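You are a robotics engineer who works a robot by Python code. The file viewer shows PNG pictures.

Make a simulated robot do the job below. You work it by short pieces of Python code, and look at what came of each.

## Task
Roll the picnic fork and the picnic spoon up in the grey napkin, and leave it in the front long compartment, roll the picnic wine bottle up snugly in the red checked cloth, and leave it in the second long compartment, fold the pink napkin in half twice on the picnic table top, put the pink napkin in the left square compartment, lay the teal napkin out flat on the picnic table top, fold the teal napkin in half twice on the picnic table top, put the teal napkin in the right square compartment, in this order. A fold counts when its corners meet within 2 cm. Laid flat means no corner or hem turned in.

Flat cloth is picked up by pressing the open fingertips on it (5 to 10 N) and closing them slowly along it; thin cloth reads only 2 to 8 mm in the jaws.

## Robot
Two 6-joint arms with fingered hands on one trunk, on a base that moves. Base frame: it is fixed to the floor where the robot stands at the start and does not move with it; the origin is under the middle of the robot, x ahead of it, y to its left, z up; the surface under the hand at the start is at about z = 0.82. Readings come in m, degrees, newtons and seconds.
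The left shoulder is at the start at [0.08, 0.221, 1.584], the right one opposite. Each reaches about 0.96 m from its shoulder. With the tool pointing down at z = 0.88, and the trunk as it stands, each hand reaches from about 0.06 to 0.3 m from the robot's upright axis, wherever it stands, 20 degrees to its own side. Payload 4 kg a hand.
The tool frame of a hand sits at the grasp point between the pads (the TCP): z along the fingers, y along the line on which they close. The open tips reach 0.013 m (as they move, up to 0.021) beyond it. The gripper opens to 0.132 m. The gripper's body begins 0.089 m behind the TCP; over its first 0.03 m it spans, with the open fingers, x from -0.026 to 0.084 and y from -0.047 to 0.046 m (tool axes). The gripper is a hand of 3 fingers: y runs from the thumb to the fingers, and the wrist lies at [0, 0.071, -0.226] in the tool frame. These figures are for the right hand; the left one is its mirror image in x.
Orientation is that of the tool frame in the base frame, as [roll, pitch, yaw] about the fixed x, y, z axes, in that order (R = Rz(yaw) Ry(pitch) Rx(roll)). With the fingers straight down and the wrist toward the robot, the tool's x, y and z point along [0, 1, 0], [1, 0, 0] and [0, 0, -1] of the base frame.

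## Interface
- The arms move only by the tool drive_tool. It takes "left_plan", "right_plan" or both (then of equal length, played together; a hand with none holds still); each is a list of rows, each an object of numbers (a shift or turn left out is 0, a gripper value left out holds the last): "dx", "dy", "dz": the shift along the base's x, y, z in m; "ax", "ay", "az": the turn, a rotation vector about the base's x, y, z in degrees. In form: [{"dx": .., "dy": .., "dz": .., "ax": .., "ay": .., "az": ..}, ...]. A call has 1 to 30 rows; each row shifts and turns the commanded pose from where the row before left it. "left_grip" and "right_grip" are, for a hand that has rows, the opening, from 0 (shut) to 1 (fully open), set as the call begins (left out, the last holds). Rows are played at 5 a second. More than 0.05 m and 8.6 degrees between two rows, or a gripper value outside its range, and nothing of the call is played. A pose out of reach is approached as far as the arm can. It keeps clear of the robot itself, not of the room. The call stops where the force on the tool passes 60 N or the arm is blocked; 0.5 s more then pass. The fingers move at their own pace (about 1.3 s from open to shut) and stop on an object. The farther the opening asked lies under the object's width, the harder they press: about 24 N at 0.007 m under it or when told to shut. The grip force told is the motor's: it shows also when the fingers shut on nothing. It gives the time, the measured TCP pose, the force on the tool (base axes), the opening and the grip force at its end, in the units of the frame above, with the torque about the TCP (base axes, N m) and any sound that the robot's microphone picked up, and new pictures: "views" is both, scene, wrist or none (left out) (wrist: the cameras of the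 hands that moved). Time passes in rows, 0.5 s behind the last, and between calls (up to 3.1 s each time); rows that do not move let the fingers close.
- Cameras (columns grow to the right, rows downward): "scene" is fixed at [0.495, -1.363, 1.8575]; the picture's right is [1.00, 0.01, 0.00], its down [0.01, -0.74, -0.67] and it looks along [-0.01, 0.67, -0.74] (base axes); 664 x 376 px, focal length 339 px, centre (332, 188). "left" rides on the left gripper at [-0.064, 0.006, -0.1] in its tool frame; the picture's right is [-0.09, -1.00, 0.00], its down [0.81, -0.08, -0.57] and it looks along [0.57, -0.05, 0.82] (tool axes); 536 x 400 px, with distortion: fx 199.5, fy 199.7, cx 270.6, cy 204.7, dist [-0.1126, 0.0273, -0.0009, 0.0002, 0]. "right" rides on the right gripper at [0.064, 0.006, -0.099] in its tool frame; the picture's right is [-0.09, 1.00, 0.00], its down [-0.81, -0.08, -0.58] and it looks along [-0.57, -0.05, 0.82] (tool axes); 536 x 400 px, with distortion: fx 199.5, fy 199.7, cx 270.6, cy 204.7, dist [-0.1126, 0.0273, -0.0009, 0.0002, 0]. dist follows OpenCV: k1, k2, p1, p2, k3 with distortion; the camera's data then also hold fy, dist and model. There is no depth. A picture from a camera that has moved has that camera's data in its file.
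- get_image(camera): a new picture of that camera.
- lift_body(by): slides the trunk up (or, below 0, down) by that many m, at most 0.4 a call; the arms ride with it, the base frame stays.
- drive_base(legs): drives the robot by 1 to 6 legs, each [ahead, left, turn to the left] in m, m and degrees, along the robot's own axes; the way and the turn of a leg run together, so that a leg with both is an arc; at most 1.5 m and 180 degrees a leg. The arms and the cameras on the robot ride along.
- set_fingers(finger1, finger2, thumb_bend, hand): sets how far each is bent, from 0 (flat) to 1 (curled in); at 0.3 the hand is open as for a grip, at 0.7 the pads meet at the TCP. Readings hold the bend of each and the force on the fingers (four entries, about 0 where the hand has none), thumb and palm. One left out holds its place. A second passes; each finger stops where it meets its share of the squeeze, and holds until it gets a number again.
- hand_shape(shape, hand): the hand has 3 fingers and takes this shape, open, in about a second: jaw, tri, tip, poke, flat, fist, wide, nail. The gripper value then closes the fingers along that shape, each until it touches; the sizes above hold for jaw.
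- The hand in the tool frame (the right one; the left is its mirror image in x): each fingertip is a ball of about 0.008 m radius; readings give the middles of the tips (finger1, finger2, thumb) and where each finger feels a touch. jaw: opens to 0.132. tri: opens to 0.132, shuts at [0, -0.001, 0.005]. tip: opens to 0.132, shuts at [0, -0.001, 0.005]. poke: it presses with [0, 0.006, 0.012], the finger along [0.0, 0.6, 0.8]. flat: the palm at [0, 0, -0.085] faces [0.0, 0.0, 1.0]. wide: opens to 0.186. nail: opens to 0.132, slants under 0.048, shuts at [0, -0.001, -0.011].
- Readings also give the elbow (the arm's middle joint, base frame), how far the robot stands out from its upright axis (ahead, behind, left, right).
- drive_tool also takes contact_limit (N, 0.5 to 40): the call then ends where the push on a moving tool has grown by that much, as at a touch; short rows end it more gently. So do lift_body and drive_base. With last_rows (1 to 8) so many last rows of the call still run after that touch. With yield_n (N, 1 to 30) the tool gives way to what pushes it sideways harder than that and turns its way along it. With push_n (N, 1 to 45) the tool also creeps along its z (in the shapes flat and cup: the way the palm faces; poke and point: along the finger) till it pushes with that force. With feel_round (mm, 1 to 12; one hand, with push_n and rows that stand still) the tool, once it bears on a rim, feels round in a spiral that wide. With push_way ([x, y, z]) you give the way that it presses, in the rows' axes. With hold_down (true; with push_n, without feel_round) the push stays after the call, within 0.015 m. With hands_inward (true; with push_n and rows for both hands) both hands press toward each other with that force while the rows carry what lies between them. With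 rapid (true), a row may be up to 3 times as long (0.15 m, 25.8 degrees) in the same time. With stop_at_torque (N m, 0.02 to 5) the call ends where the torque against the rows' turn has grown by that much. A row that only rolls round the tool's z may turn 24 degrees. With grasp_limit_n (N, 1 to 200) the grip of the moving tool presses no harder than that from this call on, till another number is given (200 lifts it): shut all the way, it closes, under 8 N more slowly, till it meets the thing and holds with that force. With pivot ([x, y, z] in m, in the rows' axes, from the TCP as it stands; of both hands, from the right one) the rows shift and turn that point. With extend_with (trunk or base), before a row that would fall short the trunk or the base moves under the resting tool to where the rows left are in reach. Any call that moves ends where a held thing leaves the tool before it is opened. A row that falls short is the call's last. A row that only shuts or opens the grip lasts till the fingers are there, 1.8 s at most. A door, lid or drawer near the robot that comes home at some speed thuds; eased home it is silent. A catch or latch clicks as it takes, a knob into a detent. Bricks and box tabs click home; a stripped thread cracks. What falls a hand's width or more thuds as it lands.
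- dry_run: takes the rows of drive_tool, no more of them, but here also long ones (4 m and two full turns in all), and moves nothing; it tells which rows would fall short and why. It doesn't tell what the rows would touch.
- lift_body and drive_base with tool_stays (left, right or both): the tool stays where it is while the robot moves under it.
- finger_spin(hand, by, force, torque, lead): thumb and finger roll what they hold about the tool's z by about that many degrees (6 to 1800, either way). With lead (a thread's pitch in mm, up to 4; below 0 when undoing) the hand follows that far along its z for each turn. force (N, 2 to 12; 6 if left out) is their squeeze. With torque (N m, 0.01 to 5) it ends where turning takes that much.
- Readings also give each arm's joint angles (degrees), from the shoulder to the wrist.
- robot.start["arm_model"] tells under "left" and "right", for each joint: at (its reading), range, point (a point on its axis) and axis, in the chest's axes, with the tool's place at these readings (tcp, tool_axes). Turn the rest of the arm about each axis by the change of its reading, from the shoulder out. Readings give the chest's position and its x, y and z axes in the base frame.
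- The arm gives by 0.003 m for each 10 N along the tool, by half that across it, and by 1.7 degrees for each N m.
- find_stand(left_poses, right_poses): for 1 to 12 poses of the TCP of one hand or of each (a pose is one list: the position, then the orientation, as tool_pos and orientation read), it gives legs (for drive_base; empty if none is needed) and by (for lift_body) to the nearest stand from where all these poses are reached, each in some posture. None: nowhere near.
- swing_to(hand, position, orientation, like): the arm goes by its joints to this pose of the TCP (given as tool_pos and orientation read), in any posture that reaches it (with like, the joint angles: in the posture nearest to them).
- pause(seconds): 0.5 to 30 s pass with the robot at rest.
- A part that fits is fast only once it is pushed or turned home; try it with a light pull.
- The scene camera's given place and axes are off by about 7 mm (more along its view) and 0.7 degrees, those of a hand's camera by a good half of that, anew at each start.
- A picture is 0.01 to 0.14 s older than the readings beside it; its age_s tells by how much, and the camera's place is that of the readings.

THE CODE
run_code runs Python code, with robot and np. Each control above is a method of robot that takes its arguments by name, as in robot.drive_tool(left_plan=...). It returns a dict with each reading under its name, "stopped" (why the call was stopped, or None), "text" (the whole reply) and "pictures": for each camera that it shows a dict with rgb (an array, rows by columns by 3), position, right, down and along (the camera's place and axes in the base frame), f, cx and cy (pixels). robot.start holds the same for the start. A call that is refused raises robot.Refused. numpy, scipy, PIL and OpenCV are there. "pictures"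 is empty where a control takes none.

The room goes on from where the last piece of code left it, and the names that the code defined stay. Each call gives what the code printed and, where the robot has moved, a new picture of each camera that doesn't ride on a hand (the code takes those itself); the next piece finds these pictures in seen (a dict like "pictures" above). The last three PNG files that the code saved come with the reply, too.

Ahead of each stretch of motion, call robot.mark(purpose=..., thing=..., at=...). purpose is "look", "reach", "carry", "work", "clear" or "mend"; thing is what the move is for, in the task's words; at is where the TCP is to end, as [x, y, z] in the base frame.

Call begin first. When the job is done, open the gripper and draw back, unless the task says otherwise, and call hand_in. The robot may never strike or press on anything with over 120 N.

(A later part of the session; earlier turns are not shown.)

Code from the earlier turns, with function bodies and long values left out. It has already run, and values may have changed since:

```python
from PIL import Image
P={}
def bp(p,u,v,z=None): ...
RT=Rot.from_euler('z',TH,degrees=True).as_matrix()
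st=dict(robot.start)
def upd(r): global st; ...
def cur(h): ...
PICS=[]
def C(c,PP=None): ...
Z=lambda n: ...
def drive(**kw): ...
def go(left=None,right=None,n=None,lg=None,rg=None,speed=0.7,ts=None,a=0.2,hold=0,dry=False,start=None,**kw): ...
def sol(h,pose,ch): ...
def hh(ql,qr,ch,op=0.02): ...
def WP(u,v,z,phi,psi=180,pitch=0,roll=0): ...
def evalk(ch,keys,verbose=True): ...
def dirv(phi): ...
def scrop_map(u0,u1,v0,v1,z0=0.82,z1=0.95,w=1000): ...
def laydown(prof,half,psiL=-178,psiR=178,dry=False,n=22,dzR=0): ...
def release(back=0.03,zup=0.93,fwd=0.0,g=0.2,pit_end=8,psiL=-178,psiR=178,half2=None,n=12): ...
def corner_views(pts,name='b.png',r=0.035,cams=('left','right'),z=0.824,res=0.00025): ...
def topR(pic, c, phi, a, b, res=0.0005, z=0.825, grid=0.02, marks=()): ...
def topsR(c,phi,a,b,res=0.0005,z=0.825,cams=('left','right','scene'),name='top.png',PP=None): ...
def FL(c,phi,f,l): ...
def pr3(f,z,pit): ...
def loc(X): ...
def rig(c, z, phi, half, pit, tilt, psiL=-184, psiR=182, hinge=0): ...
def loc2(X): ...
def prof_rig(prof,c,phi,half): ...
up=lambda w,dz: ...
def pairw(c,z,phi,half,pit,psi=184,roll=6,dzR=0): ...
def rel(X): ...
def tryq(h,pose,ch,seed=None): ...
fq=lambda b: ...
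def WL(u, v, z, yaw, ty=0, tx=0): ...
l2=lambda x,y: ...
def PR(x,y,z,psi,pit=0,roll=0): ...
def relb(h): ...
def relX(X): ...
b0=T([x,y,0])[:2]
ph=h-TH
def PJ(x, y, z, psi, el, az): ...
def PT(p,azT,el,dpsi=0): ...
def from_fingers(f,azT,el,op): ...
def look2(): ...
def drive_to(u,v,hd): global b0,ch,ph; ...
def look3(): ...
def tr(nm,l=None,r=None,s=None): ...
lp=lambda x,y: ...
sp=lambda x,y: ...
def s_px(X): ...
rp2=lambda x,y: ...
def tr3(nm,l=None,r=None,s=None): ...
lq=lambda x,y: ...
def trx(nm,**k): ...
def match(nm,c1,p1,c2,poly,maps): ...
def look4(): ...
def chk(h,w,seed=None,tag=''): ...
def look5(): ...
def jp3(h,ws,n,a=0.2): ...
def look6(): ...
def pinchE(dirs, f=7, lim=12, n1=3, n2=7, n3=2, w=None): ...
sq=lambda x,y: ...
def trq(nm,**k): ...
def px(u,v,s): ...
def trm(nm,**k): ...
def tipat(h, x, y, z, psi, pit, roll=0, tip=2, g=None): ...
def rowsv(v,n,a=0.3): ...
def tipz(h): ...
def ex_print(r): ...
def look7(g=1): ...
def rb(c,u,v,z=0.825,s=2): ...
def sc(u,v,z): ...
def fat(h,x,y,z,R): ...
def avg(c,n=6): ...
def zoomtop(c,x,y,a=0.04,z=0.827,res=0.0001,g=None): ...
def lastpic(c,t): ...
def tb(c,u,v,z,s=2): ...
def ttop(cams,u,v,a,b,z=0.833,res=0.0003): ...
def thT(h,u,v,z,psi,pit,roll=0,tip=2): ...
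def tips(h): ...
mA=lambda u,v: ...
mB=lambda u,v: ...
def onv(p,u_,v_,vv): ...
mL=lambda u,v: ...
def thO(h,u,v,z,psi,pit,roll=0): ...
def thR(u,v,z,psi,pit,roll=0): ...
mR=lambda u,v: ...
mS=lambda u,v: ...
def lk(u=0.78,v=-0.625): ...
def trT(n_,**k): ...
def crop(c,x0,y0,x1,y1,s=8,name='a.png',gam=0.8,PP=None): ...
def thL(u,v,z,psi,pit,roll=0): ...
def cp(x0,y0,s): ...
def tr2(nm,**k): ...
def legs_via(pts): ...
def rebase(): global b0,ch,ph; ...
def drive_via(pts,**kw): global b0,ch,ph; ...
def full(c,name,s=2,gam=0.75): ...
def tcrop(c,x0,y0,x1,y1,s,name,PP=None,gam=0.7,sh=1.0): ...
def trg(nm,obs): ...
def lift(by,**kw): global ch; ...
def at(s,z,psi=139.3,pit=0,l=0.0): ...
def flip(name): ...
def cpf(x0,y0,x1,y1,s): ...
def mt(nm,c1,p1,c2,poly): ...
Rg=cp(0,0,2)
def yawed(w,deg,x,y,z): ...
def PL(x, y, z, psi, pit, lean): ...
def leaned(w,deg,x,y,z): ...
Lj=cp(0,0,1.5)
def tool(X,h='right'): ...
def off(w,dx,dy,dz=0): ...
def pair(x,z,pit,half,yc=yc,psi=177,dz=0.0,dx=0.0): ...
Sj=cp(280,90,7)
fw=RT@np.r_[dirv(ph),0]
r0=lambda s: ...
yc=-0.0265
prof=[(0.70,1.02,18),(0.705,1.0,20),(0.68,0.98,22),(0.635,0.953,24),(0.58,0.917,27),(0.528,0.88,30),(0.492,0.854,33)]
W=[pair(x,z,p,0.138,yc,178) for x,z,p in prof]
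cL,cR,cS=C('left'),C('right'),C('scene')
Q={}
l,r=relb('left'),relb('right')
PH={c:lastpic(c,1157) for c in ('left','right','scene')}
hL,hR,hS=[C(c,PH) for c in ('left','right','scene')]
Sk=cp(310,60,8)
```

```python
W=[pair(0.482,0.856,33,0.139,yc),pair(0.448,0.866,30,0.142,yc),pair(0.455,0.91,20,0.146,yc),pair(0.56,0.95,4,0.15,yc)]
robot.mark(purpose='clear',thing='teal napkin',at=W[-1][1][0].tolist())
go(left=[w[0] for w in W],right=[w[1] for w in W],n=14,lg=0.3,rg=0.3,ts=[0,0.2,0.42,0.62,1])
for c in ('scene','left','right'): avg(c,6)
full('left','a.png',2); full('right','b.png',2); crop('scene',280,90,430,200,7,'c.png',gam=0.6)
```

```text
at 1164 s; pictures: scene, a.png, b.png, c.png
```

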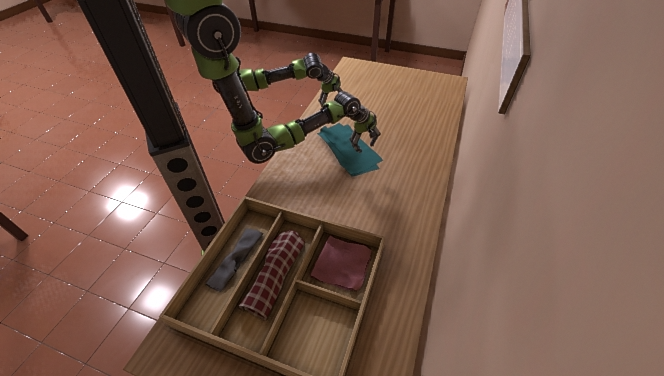

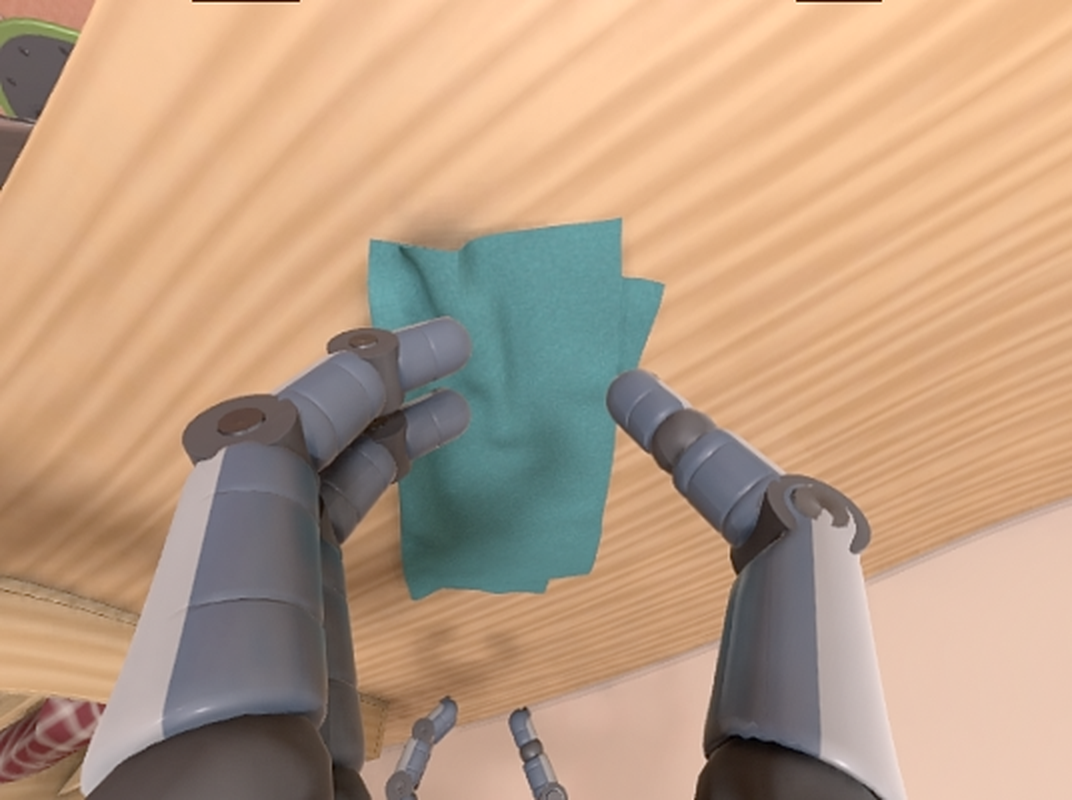

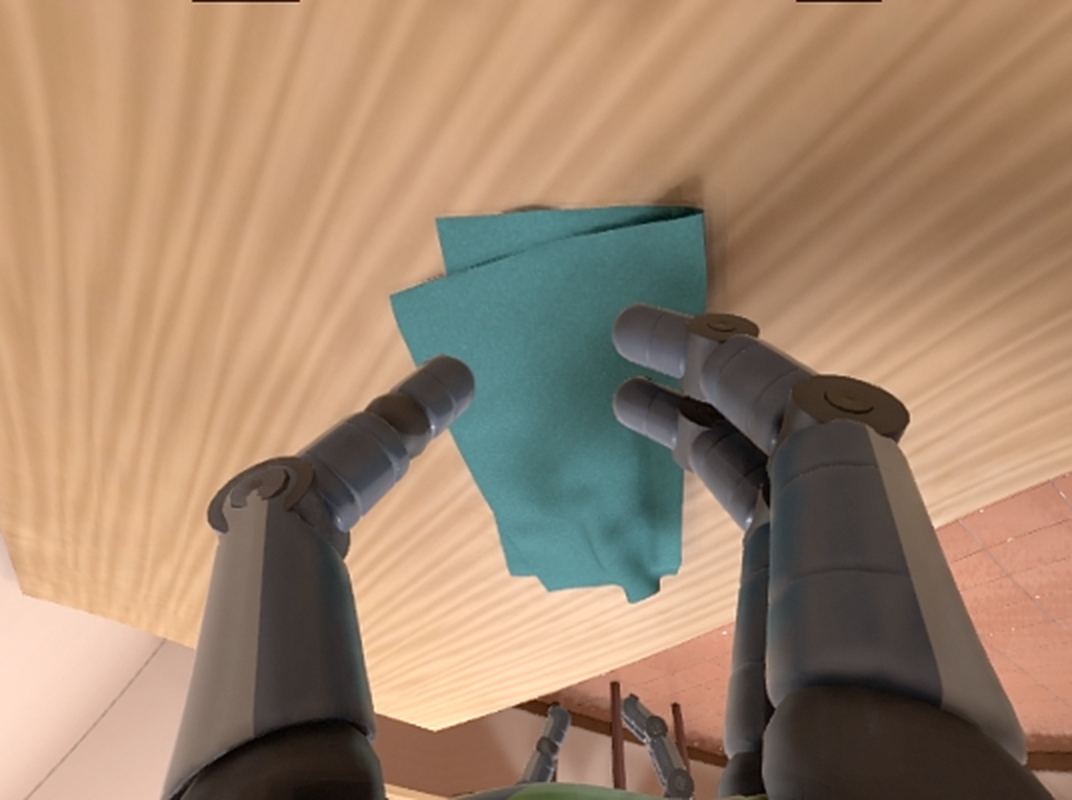

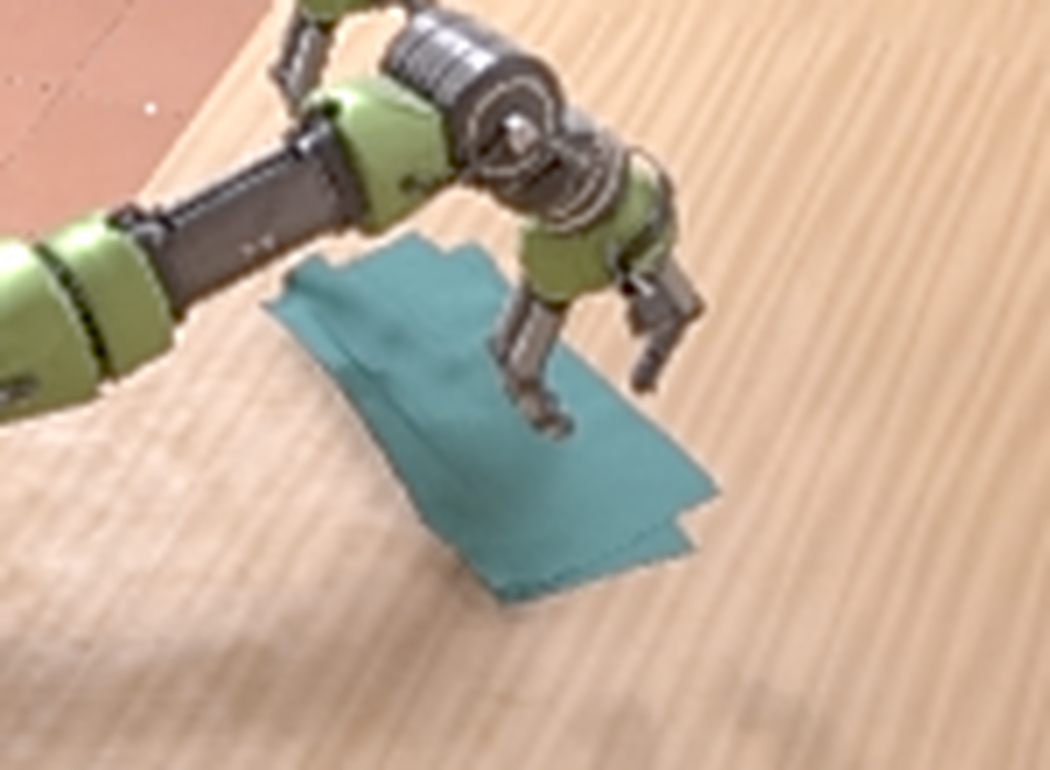

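```python
cL,cR,cS=C('left'),C('right'),C('scene')
for nm,c,q in (('UL',cL,(622,218)),('LL',cL,(665,285)),('CL',cL,(371,239)),('UR',cR,(390,296)),('LR',cR,(437,218)),('CR',cR,(704,210))):
    Q[nm]=relX(bp(c,*Rg(*q),0.825)); print(nm,Q[nm])
for a,b in (('UL','CL'),('LL','CL'),('UR','CR'),('LR','CR'),('CL','CR')): print(a,b,round(float(np.linalg.norm(Q[a]-Q[b])),3))
def tv(xc,yc_,a,b,z=0.825,res=0.0005,cams=('left','right'),name='top.png'):
    ims=[]
    for c in cams:
        pic=dict(C(c)); f=P[c].get('f32',P[c]['rgb']).astype(float); m=f[...,1]>1.25*f[...,0]
        g=0.85*255/np.percentile(f[m][:,1],99) if m.sum()>30 else 1
        pic['rgb']=np.clip(f*g,0,255).astype(np.uint8)
        ims.append(topR(pic,tuple(FL(b0,ph,xc,yc_)),ph,a,b,res,z,grid=0.02))
    Image.fromarray(np.hstack(ims)).save(name)
tv(0.56,-0.03,0.13,0.21,res=0.0006)
```

```text
UL [0.609 0.16  0.825]
LL [0.644 0.127 0.825]
CL [0.479 0.134 0.825]
UR [ 0.664 -0.173  0.825]
LR [ 0.622 -0.212  0.825]
CR [ 0.481 -0.198  0.825]
UL CL 0.133
LL CL 0.165
UR CR 0.185
LR CR 0.142
CL CR 0.332
at 1164 s; pictures: top.png
```

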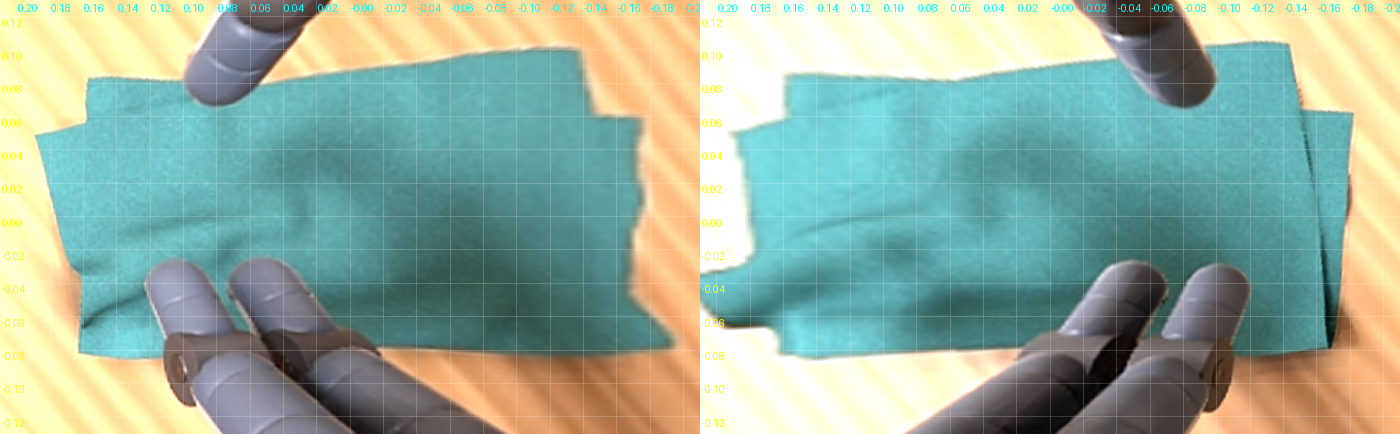

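```python
upd(robot.set_fingers(finger1=0.595,finger2=0.595,thumb_bend=0.36,hand='right'))
def tipw(h,x,y,z,psi,pit,i=2,roll=0,t=None):
    p,R=PR(x,y,z,psi,pit,roll); t=np.array(st[h+'_fingertips'][i]) if t is None else np.array(t); return (p-R@t,R)
tth=[0.0,-0.065,0.004]
wr=tipw('right',0.613,-0.204,0.8335,175,-1.5,t=tth)
wl=PR(0.58,0.15,0.92,-180,-3)
robot.mark(purpose='mend',thing='teal napkin',at=wr[0].tolist())
go(left=[wl],right=[up(wr,0.035),wr],n=8)
def tipsrel(h):
    p,R=cur(h); return [relX(p+R@np.array(x)) for x in st[h+'_fingertips']]
print(tipsrel('right'),st['right_force'],st['right_fingertips'])
avg('right',4); full('right','b.png',2)
```

```text
[array([ 0.52 , -0.209,  0.834]), array([ 0.522, -0.186,  0.834]), array([ 0.611, -0.206,  0.833])] [-0.8, 0.8, 1.1] [[0.0119, 0.026, 0.005], [-0.0116, 0.0262, 0.0053], [0.0002, -0.0642, 0.0036]]
at 1168 s; pictures: scene, b.png
```

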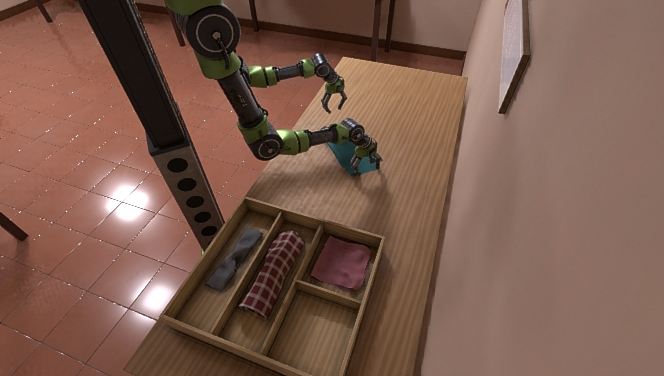

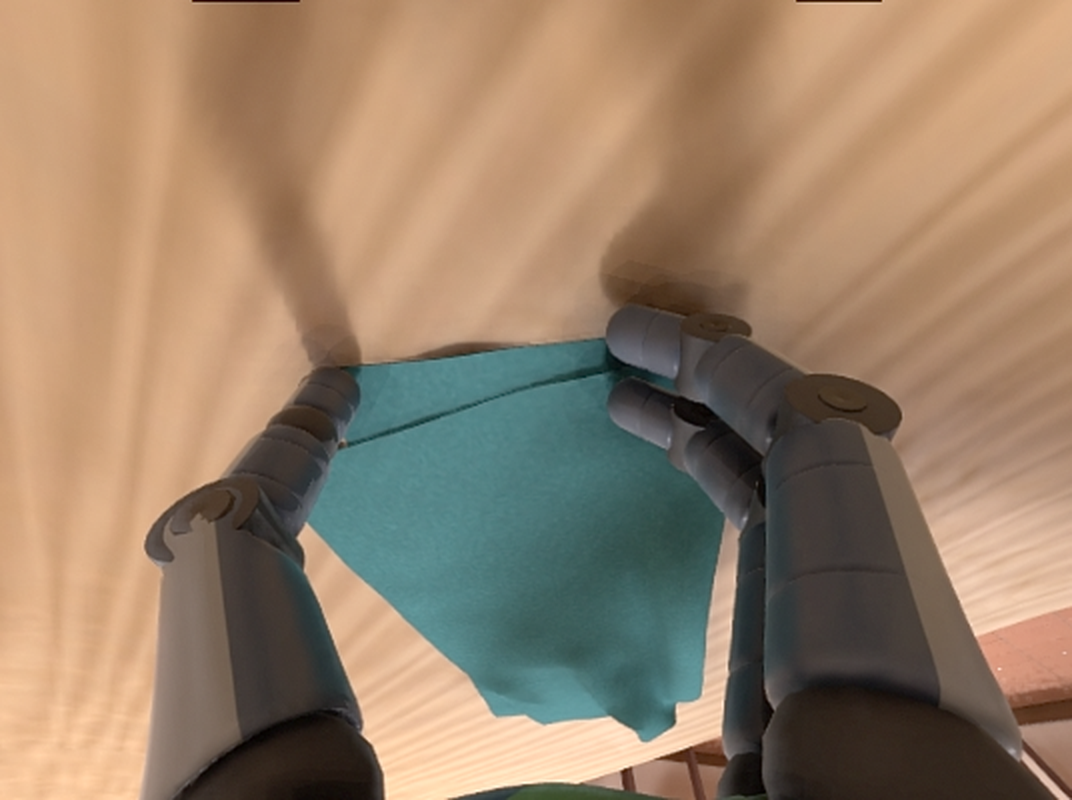

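```python
lf=RT@np.r_[dirv(ph+90),0]
rr=lambda dx,dy,dz=0:dict(dx=float(fw[0]*dx+lf[0]*dy),dy=float(fw[1]*dx+lf[1]*dy),dz=float(dz))
drive(right_plan=[rr(0,0.0025)]+Z(3),push_n=5,hold_down=True)
print(tipsrel('right'),st['right_force'],st['right_finger forces'],st['right_ft_torque'])
upd(robot.set_fingers(finger1=0.45,finger2=0.45,hand='right'))
print(tipsrel('right'),st['right_force'],st['right_finger forces'])
avg('right',4); avg('left',4); full('right','b.png',2); full('left','a.png',1.5)
```

```text
[array([ 0.52 , -0.207,  0.829]), array([ 0.522, -0.183,  0.829]), array([ 0.611, -0.203,  0.829])] [-1.5, -0.5, 6.5] [0.0, 0.0, 0.0, 0.0, 0.1, 0.0] [0.04, -0.12, 0.01]
[array([ 0.499, -0.205,  0.831]), array([ 0.504, -0.181,  0.831]), array([ 0.613, -0.203,  0.83 ])] [0.7, -0.3, 5.9] [0.0, 0.0, 0.1, 0.1, 0.2, 0.0]
at 1171 s; pictures: scene, b.png, a.png
```

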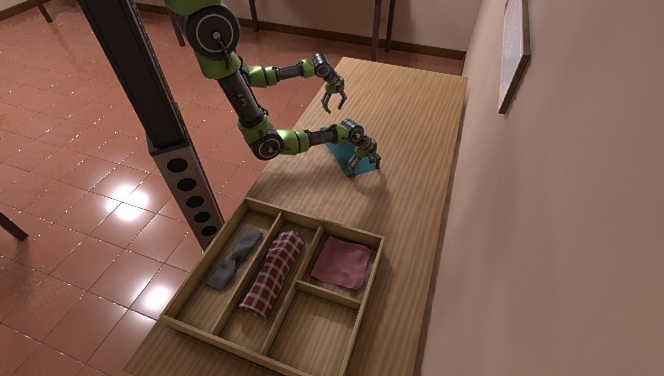

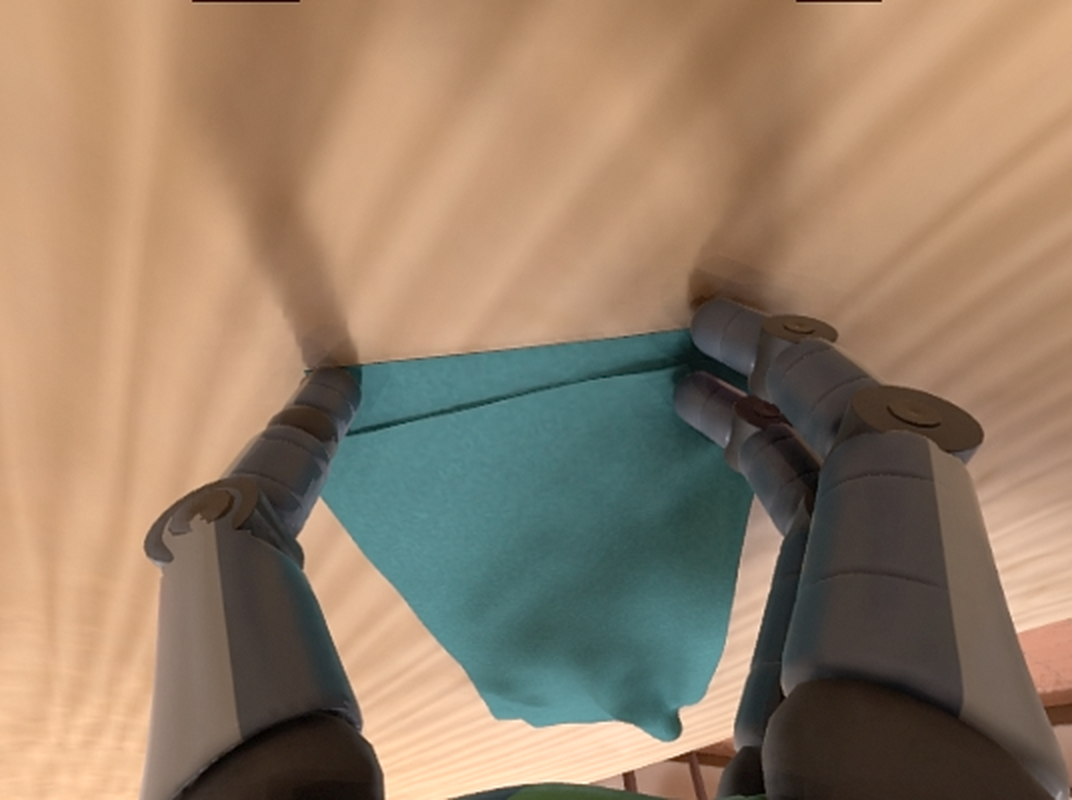

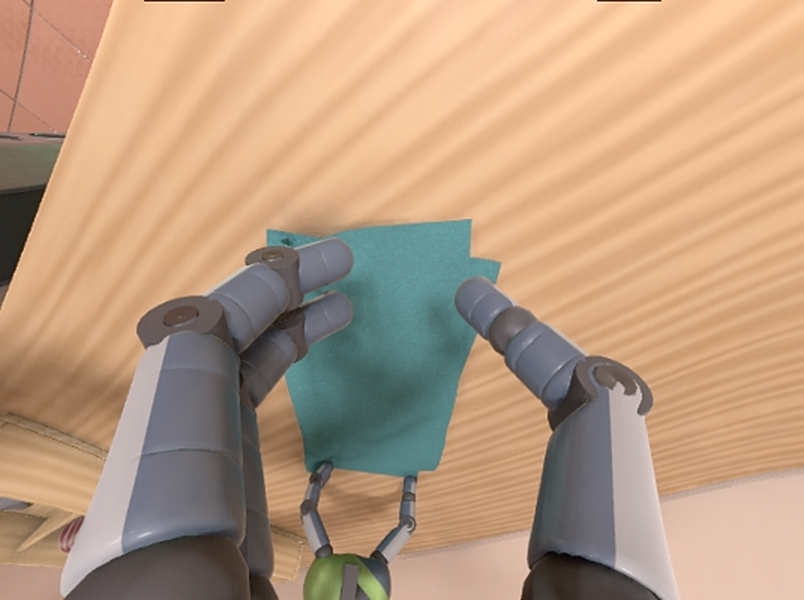

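```python
cL=C('left'); print([relX(bp(cL,*Lj(*q),0.825)) for q in ((471,219),(501,263),(438,470),(267,229))])
upd(robot.set_fingers(finger1=0.31,finger2=0.29,hand='right'))
print(tipsrel('right'),st['right_force'],st['right_finger forces'])
avg('right',4); avg('left',4); avg('scene',6); full('right','b.png',2); tcrop('left',160,130,350,330,5,'a.png',sh=0.6); crop('scene',310,115,400,190,11,'c.png',gam=0.6)
```

```text
[array([0.615, 0.155, 0.825]), array([0.642, 0.127, 0.825]), array([ 0.644, -0.173,  0.825]), array([0.478, 0.135, 0.825])]
[array([ 0.486, -0.204,  0.83 ]), array([ 0.492, -0.18 ,  0.83 ]), array([ 0.613, -0.203,  0.83 ])] [0.1, 0.1, 5.1] [0.0, 0.0, 0.1, 0.0, 0.0, 0.0]
at 1173 s; pictures: scene, b.png, a.png, c.png
```

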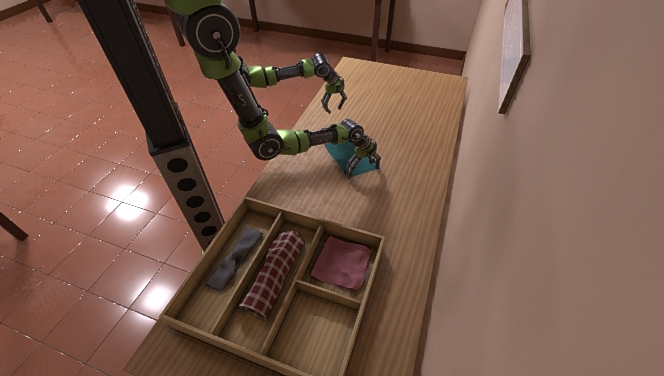

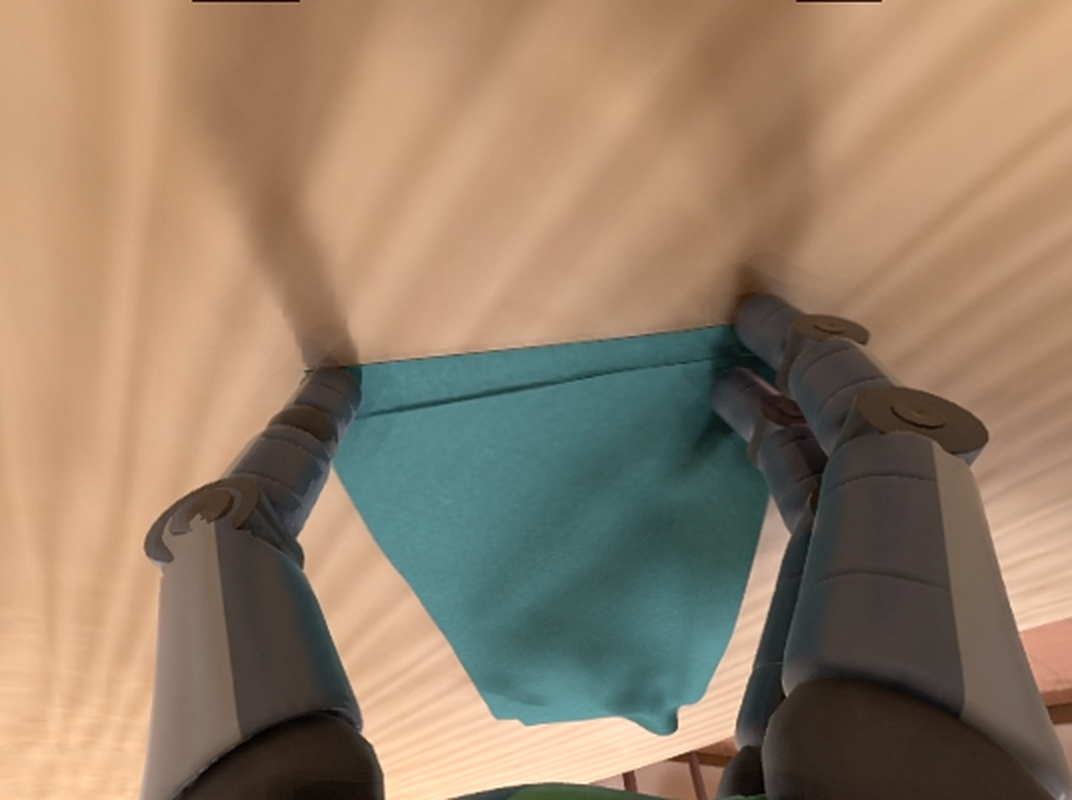

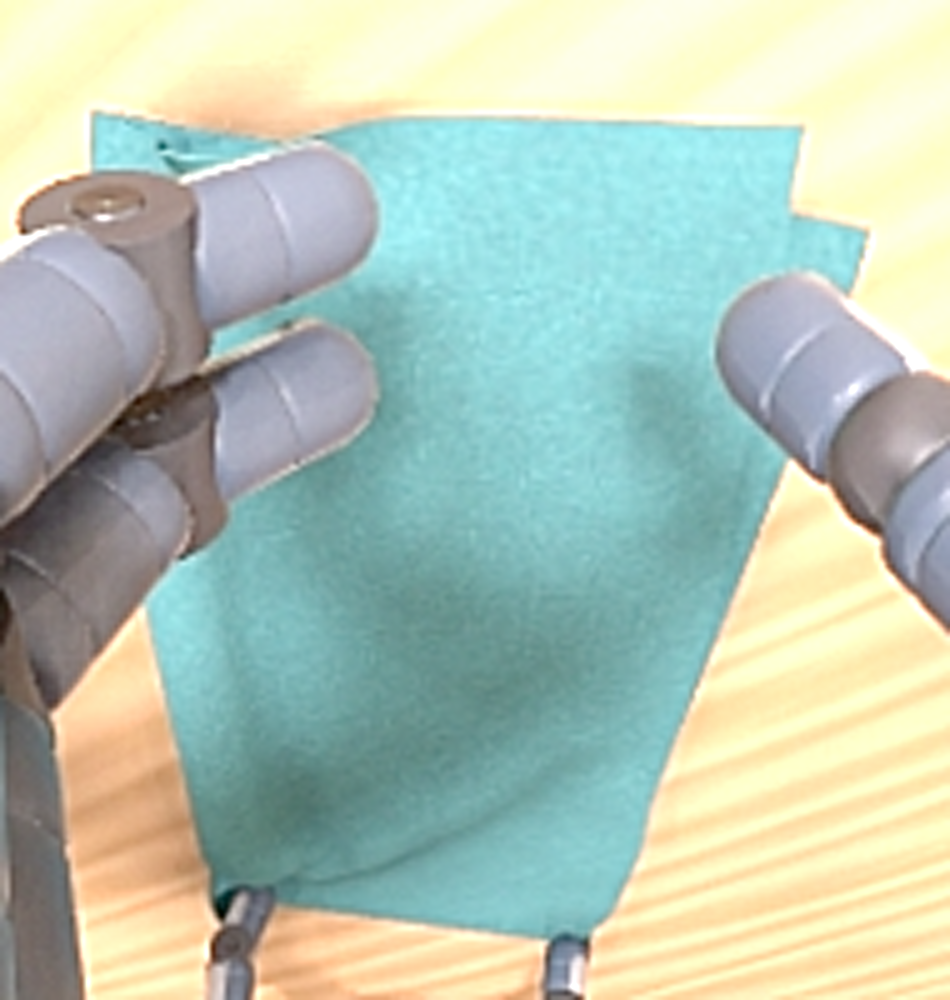

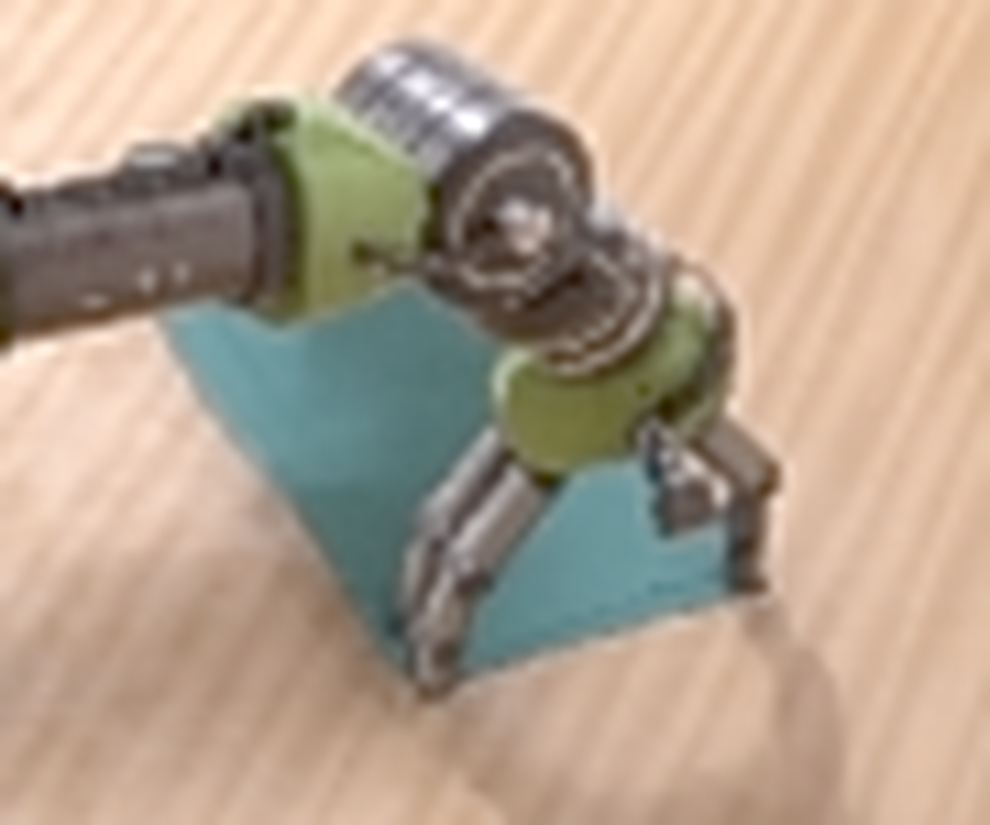

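```python
cL,cR=C('left'),C('right'); Lm=cp(160,130,5)
UL=relX(bp(cL,*Lm(803,128),0.824)); LL=relX(bp(cL,*Lm(868,231),0.823)); print(UL,LL,relX(bp(cL,*Lm(793,213),0.823)),'UR',relX(bp(cL,*Lm(610,925),0.825)))
print('edgeR',relX(bp(cR,*Rg(357,417),0.825)),relX(bp(cR,*Rg(335,465),0.825)),relX(bp(cR,*Rg(305,371),0.823)))
wl=tipw('left',UL[0]-0.008,UL[1]-0.008,0.834,-180,-12)
robot.mark(purpose='mend',thing='teal napkin',at=wl[0].tolist())
go(left=[up(wl,0.03),wl],n=7)
print(tipsrel('left'),st['left_force'],st['right_force'])
avg('left',4); tcrop('left',140,120,400,300,4.5,'a.png',sh=0.6)
```

```text
[0.624 0.146 0.824] [0.643 0.125 0.823] [0.626 0.127 0.823] UR [ 0.626 -0.183  0.825]
edgeR [ 0.615 -0.192  0.825] [ 0.634 -0.172  0.825] [ 0.625 -0.211  0.823]
[array([0.562, 0.149, 0.847]), array([0.563, 0.124, 0.847]), array([0.617, 0.137, 0.836])] [0.2, -0.3, 0.2] [-0.8, 0.1, 4.9]
at 1175 s; pictures: scene, a.png
```

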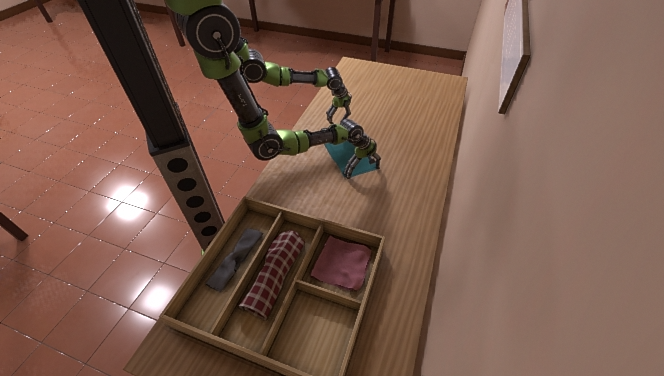

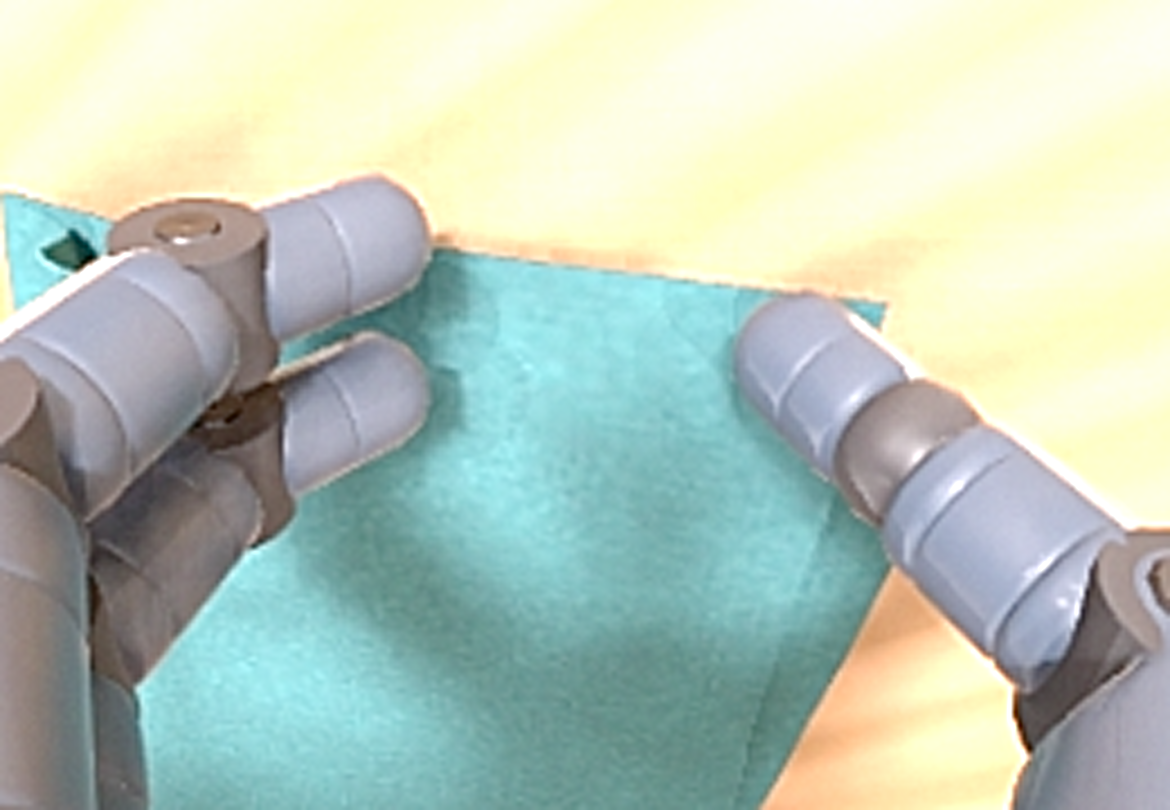

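```python
drive(left_plan=[rr(0,0.002,-0.004)]+Z(2),push_n=2.5)
print(tipsrel('left')[2],st['left_force'])
drive(left_plan=rowsv(fw*0.021-lf*0.015,6),push_n=2.5)
print(tipsrel('left')[2],st['left_force'],st['right_force'])
avg('left',4); avg('right',4); tcrop('left',110,120,400,380,4,'a.png',sh=0.6); full('right','b.png',2)
```

```text
[0.616 0.139 0.83 ] [1.0, 0.3, 3.8]
[0.637 0.125 0.831] [-0.8, -0.3, 4.4] [-0.6, -0.1, 4.1]
at 1177 s; pictures: scene, a.png, b.png
```

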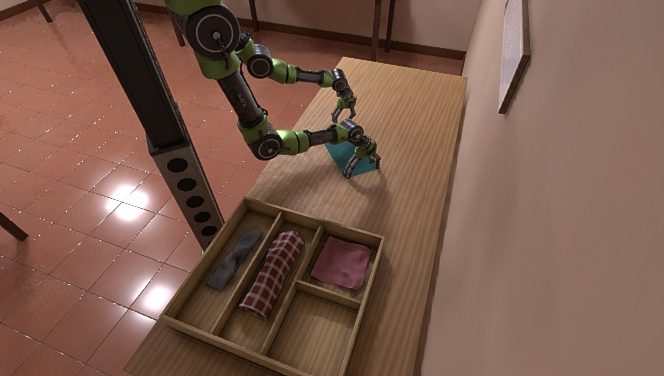

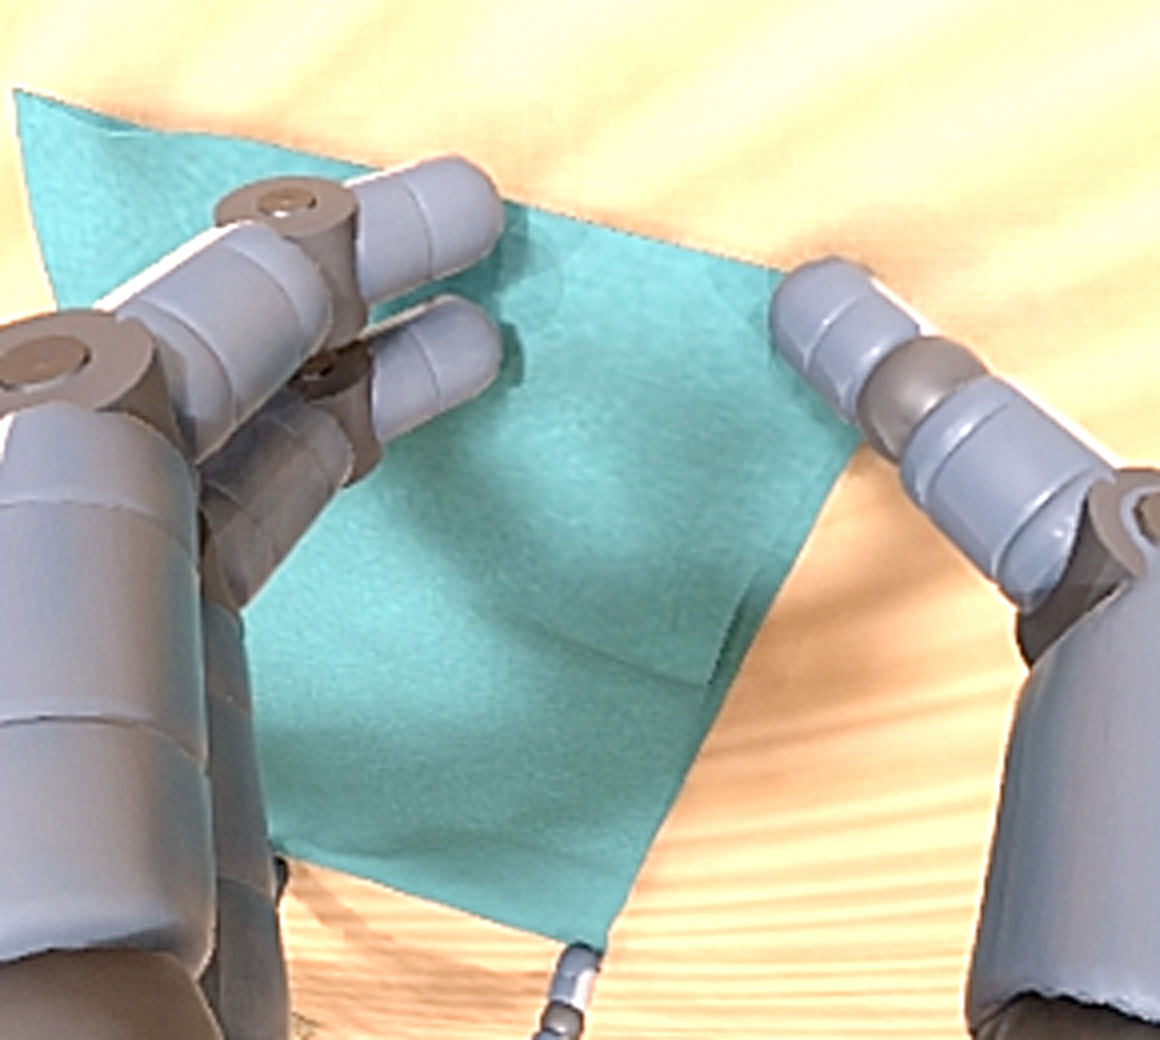

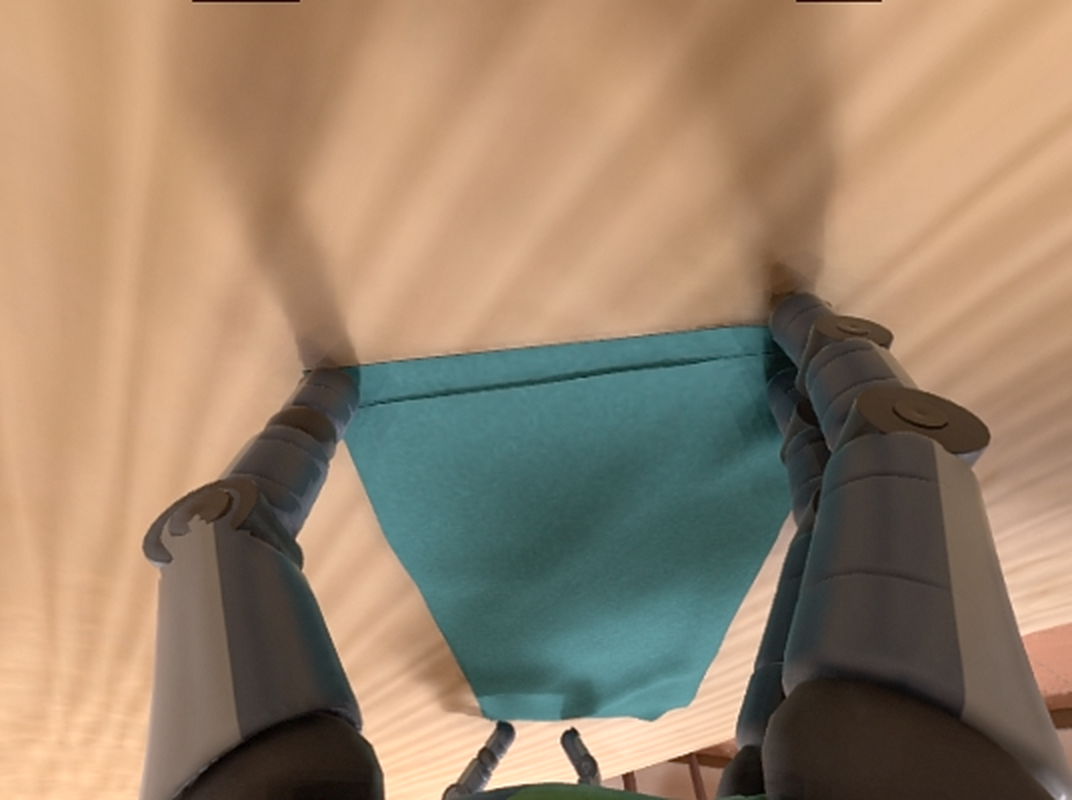

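```python
pl,Rl=cur('left'); pr,Rr_=cur('right')
wl=PR(0.585,0.105,0.885,-180,-10); wr=PR(0.575,-0.18,0.885,180,-8)
robot.mark(purpose='mend',thing='teal napkin',at=wr[0].tolist())
try: go(left=[(pl+[0,0,0.02],Rl),wl],right=[(pr+[0,0,0.02],Rr_),wr],n=6)
except RuntimeError as e:
    print(e); go(left=[wl],right=[wr],n=5)
drive(right_plan=Z(1),right_grip=0.3)
avg('left',6); avg('right',6); full('left','a.png',2); full('right','b.png',2)
```

```text
right n 6 ik err 0.0082 margin 0.0 maxdq 3.5 end [  -6.   13.   75.   -3.  -56. -172.]
not in reach by my model
right n 5 ik err 0.0082 margin 0.0 maxdq 3.3 end [  -6.   13.   75.   -3.  -56. -172.]
Traceback (most recent call last):
  File "code498", line 6, in <module>
    print(e); go(left=[wl],right=[wr],n=5)
              ~~^^^^^^^^^^^^^^^^^^^^^^^^^^
  File "code22", line 23, in go
    if bad:raise RuntimeError('not in reach by my model')
           ^^^^^^^^^^^^^^^^^^^^^^^^^^^^^^^^^^^^^^^^^^^^^^
RuntimeError: not in reach by my model
at 1177 s; pictures: none, as the robot has not moved
```

```python
wr=PR(0.575,-0.18,0.885,175,-8)
try: go(left=[(pl+[0,0,0.02],Rl),wl],right=[(pr+[0,0,0.02],Rr_),wr],n=6)
except RuntimeError as e:
    print(e); go(left=[wl],right=[wr],n=5)
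avg('left',6); avg('right',6); full('left','a.png',2); full('right','b.png',2)
```

```text
STOPPED stopped in row 4 (right hand): the held thing left the tool; the commanded pose is now the measured one
stopped in row 4 (right hand): the held thing left the tool; the commanded pose is now the measured one
stopped: stopped in row 4 (right hand): the held thing left the tool; the commanded pose is now the measured one
at 1180 s; pictures: scene, a.png, b.png
```

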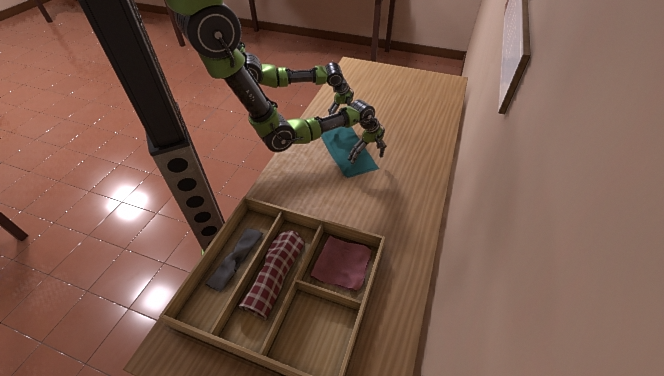

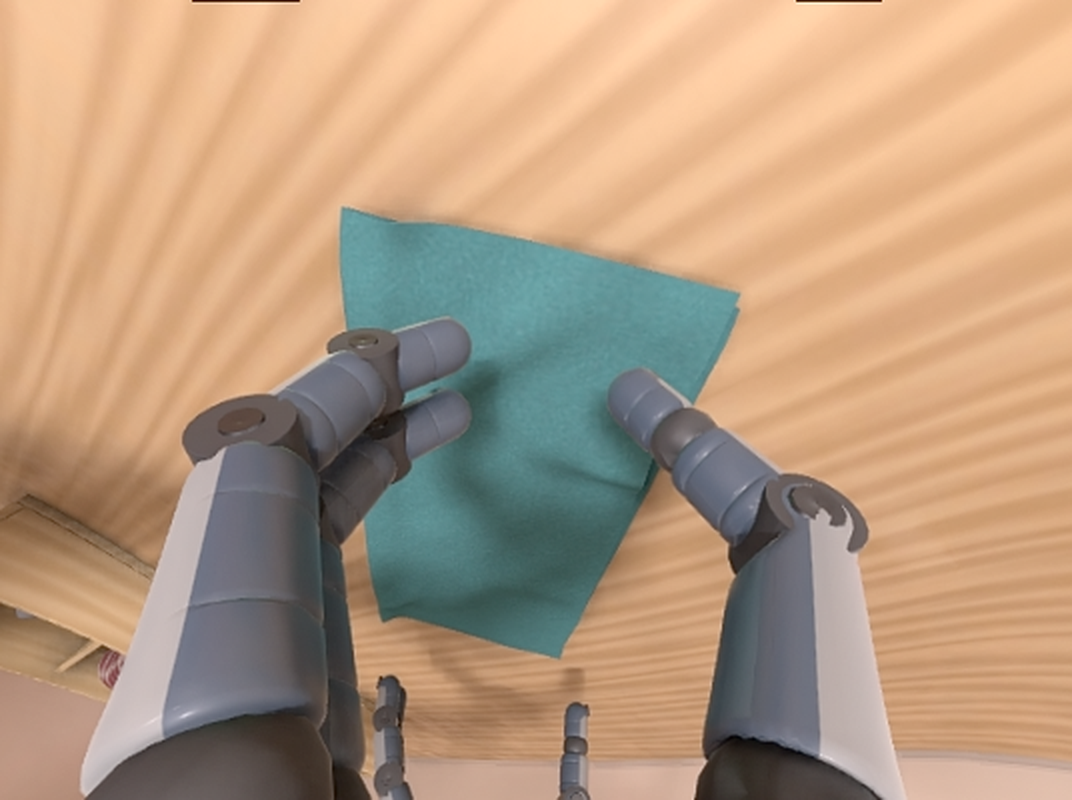

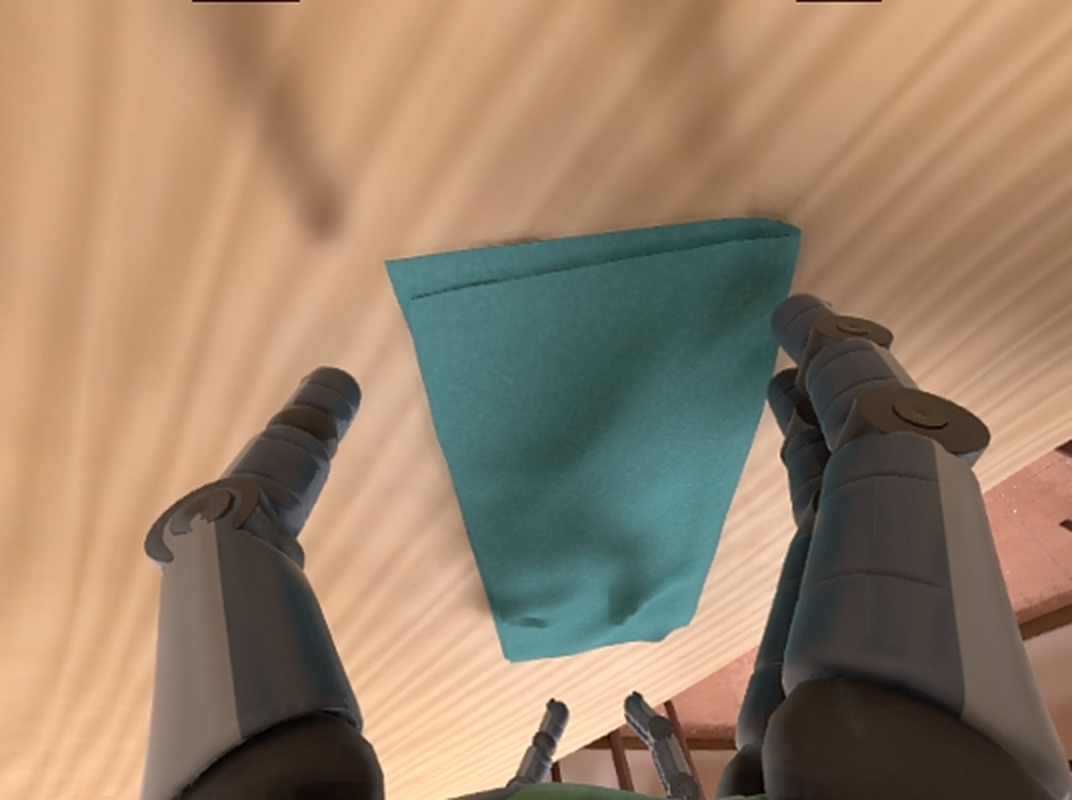

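```python
cL,cR=C('left'),C('right')
for nm,c,q in (('UL',cL,(740,293)),('LL',cL,(740,308)),('CL',cL,(343,207)),('UR',cR,(411,299)),('LR',cR,(386,261)),('CR',cR,(801,231))):
    Q[nm]=relX(bp(c,*Rg(*q),0.825)); print(nm,Q[nm])
print(np.linalg.norm(Q['UL']-Q['LL']),np.linalg.norm(Q['UR']-Q['LR']))
tcrop('right',180,95,420,200,5,'b.png',sh=0.8); tcrop('left',160,90,390,260,5,'a.png',sh=0.8)
```

```text
UL [0.649 0.126 0.825]
LL [0.651 0.121 0.825]
CL [0.488 0.139 0.825]
UR [ 0.617 -0.197  0.825]
LR [ 0.621 -0.213  0.825]
CR [ 0.45  -0.191  0.825]
0.005385164807134509 0.01649242250247063
at 1180 s; pictures: b.png, a.png
```

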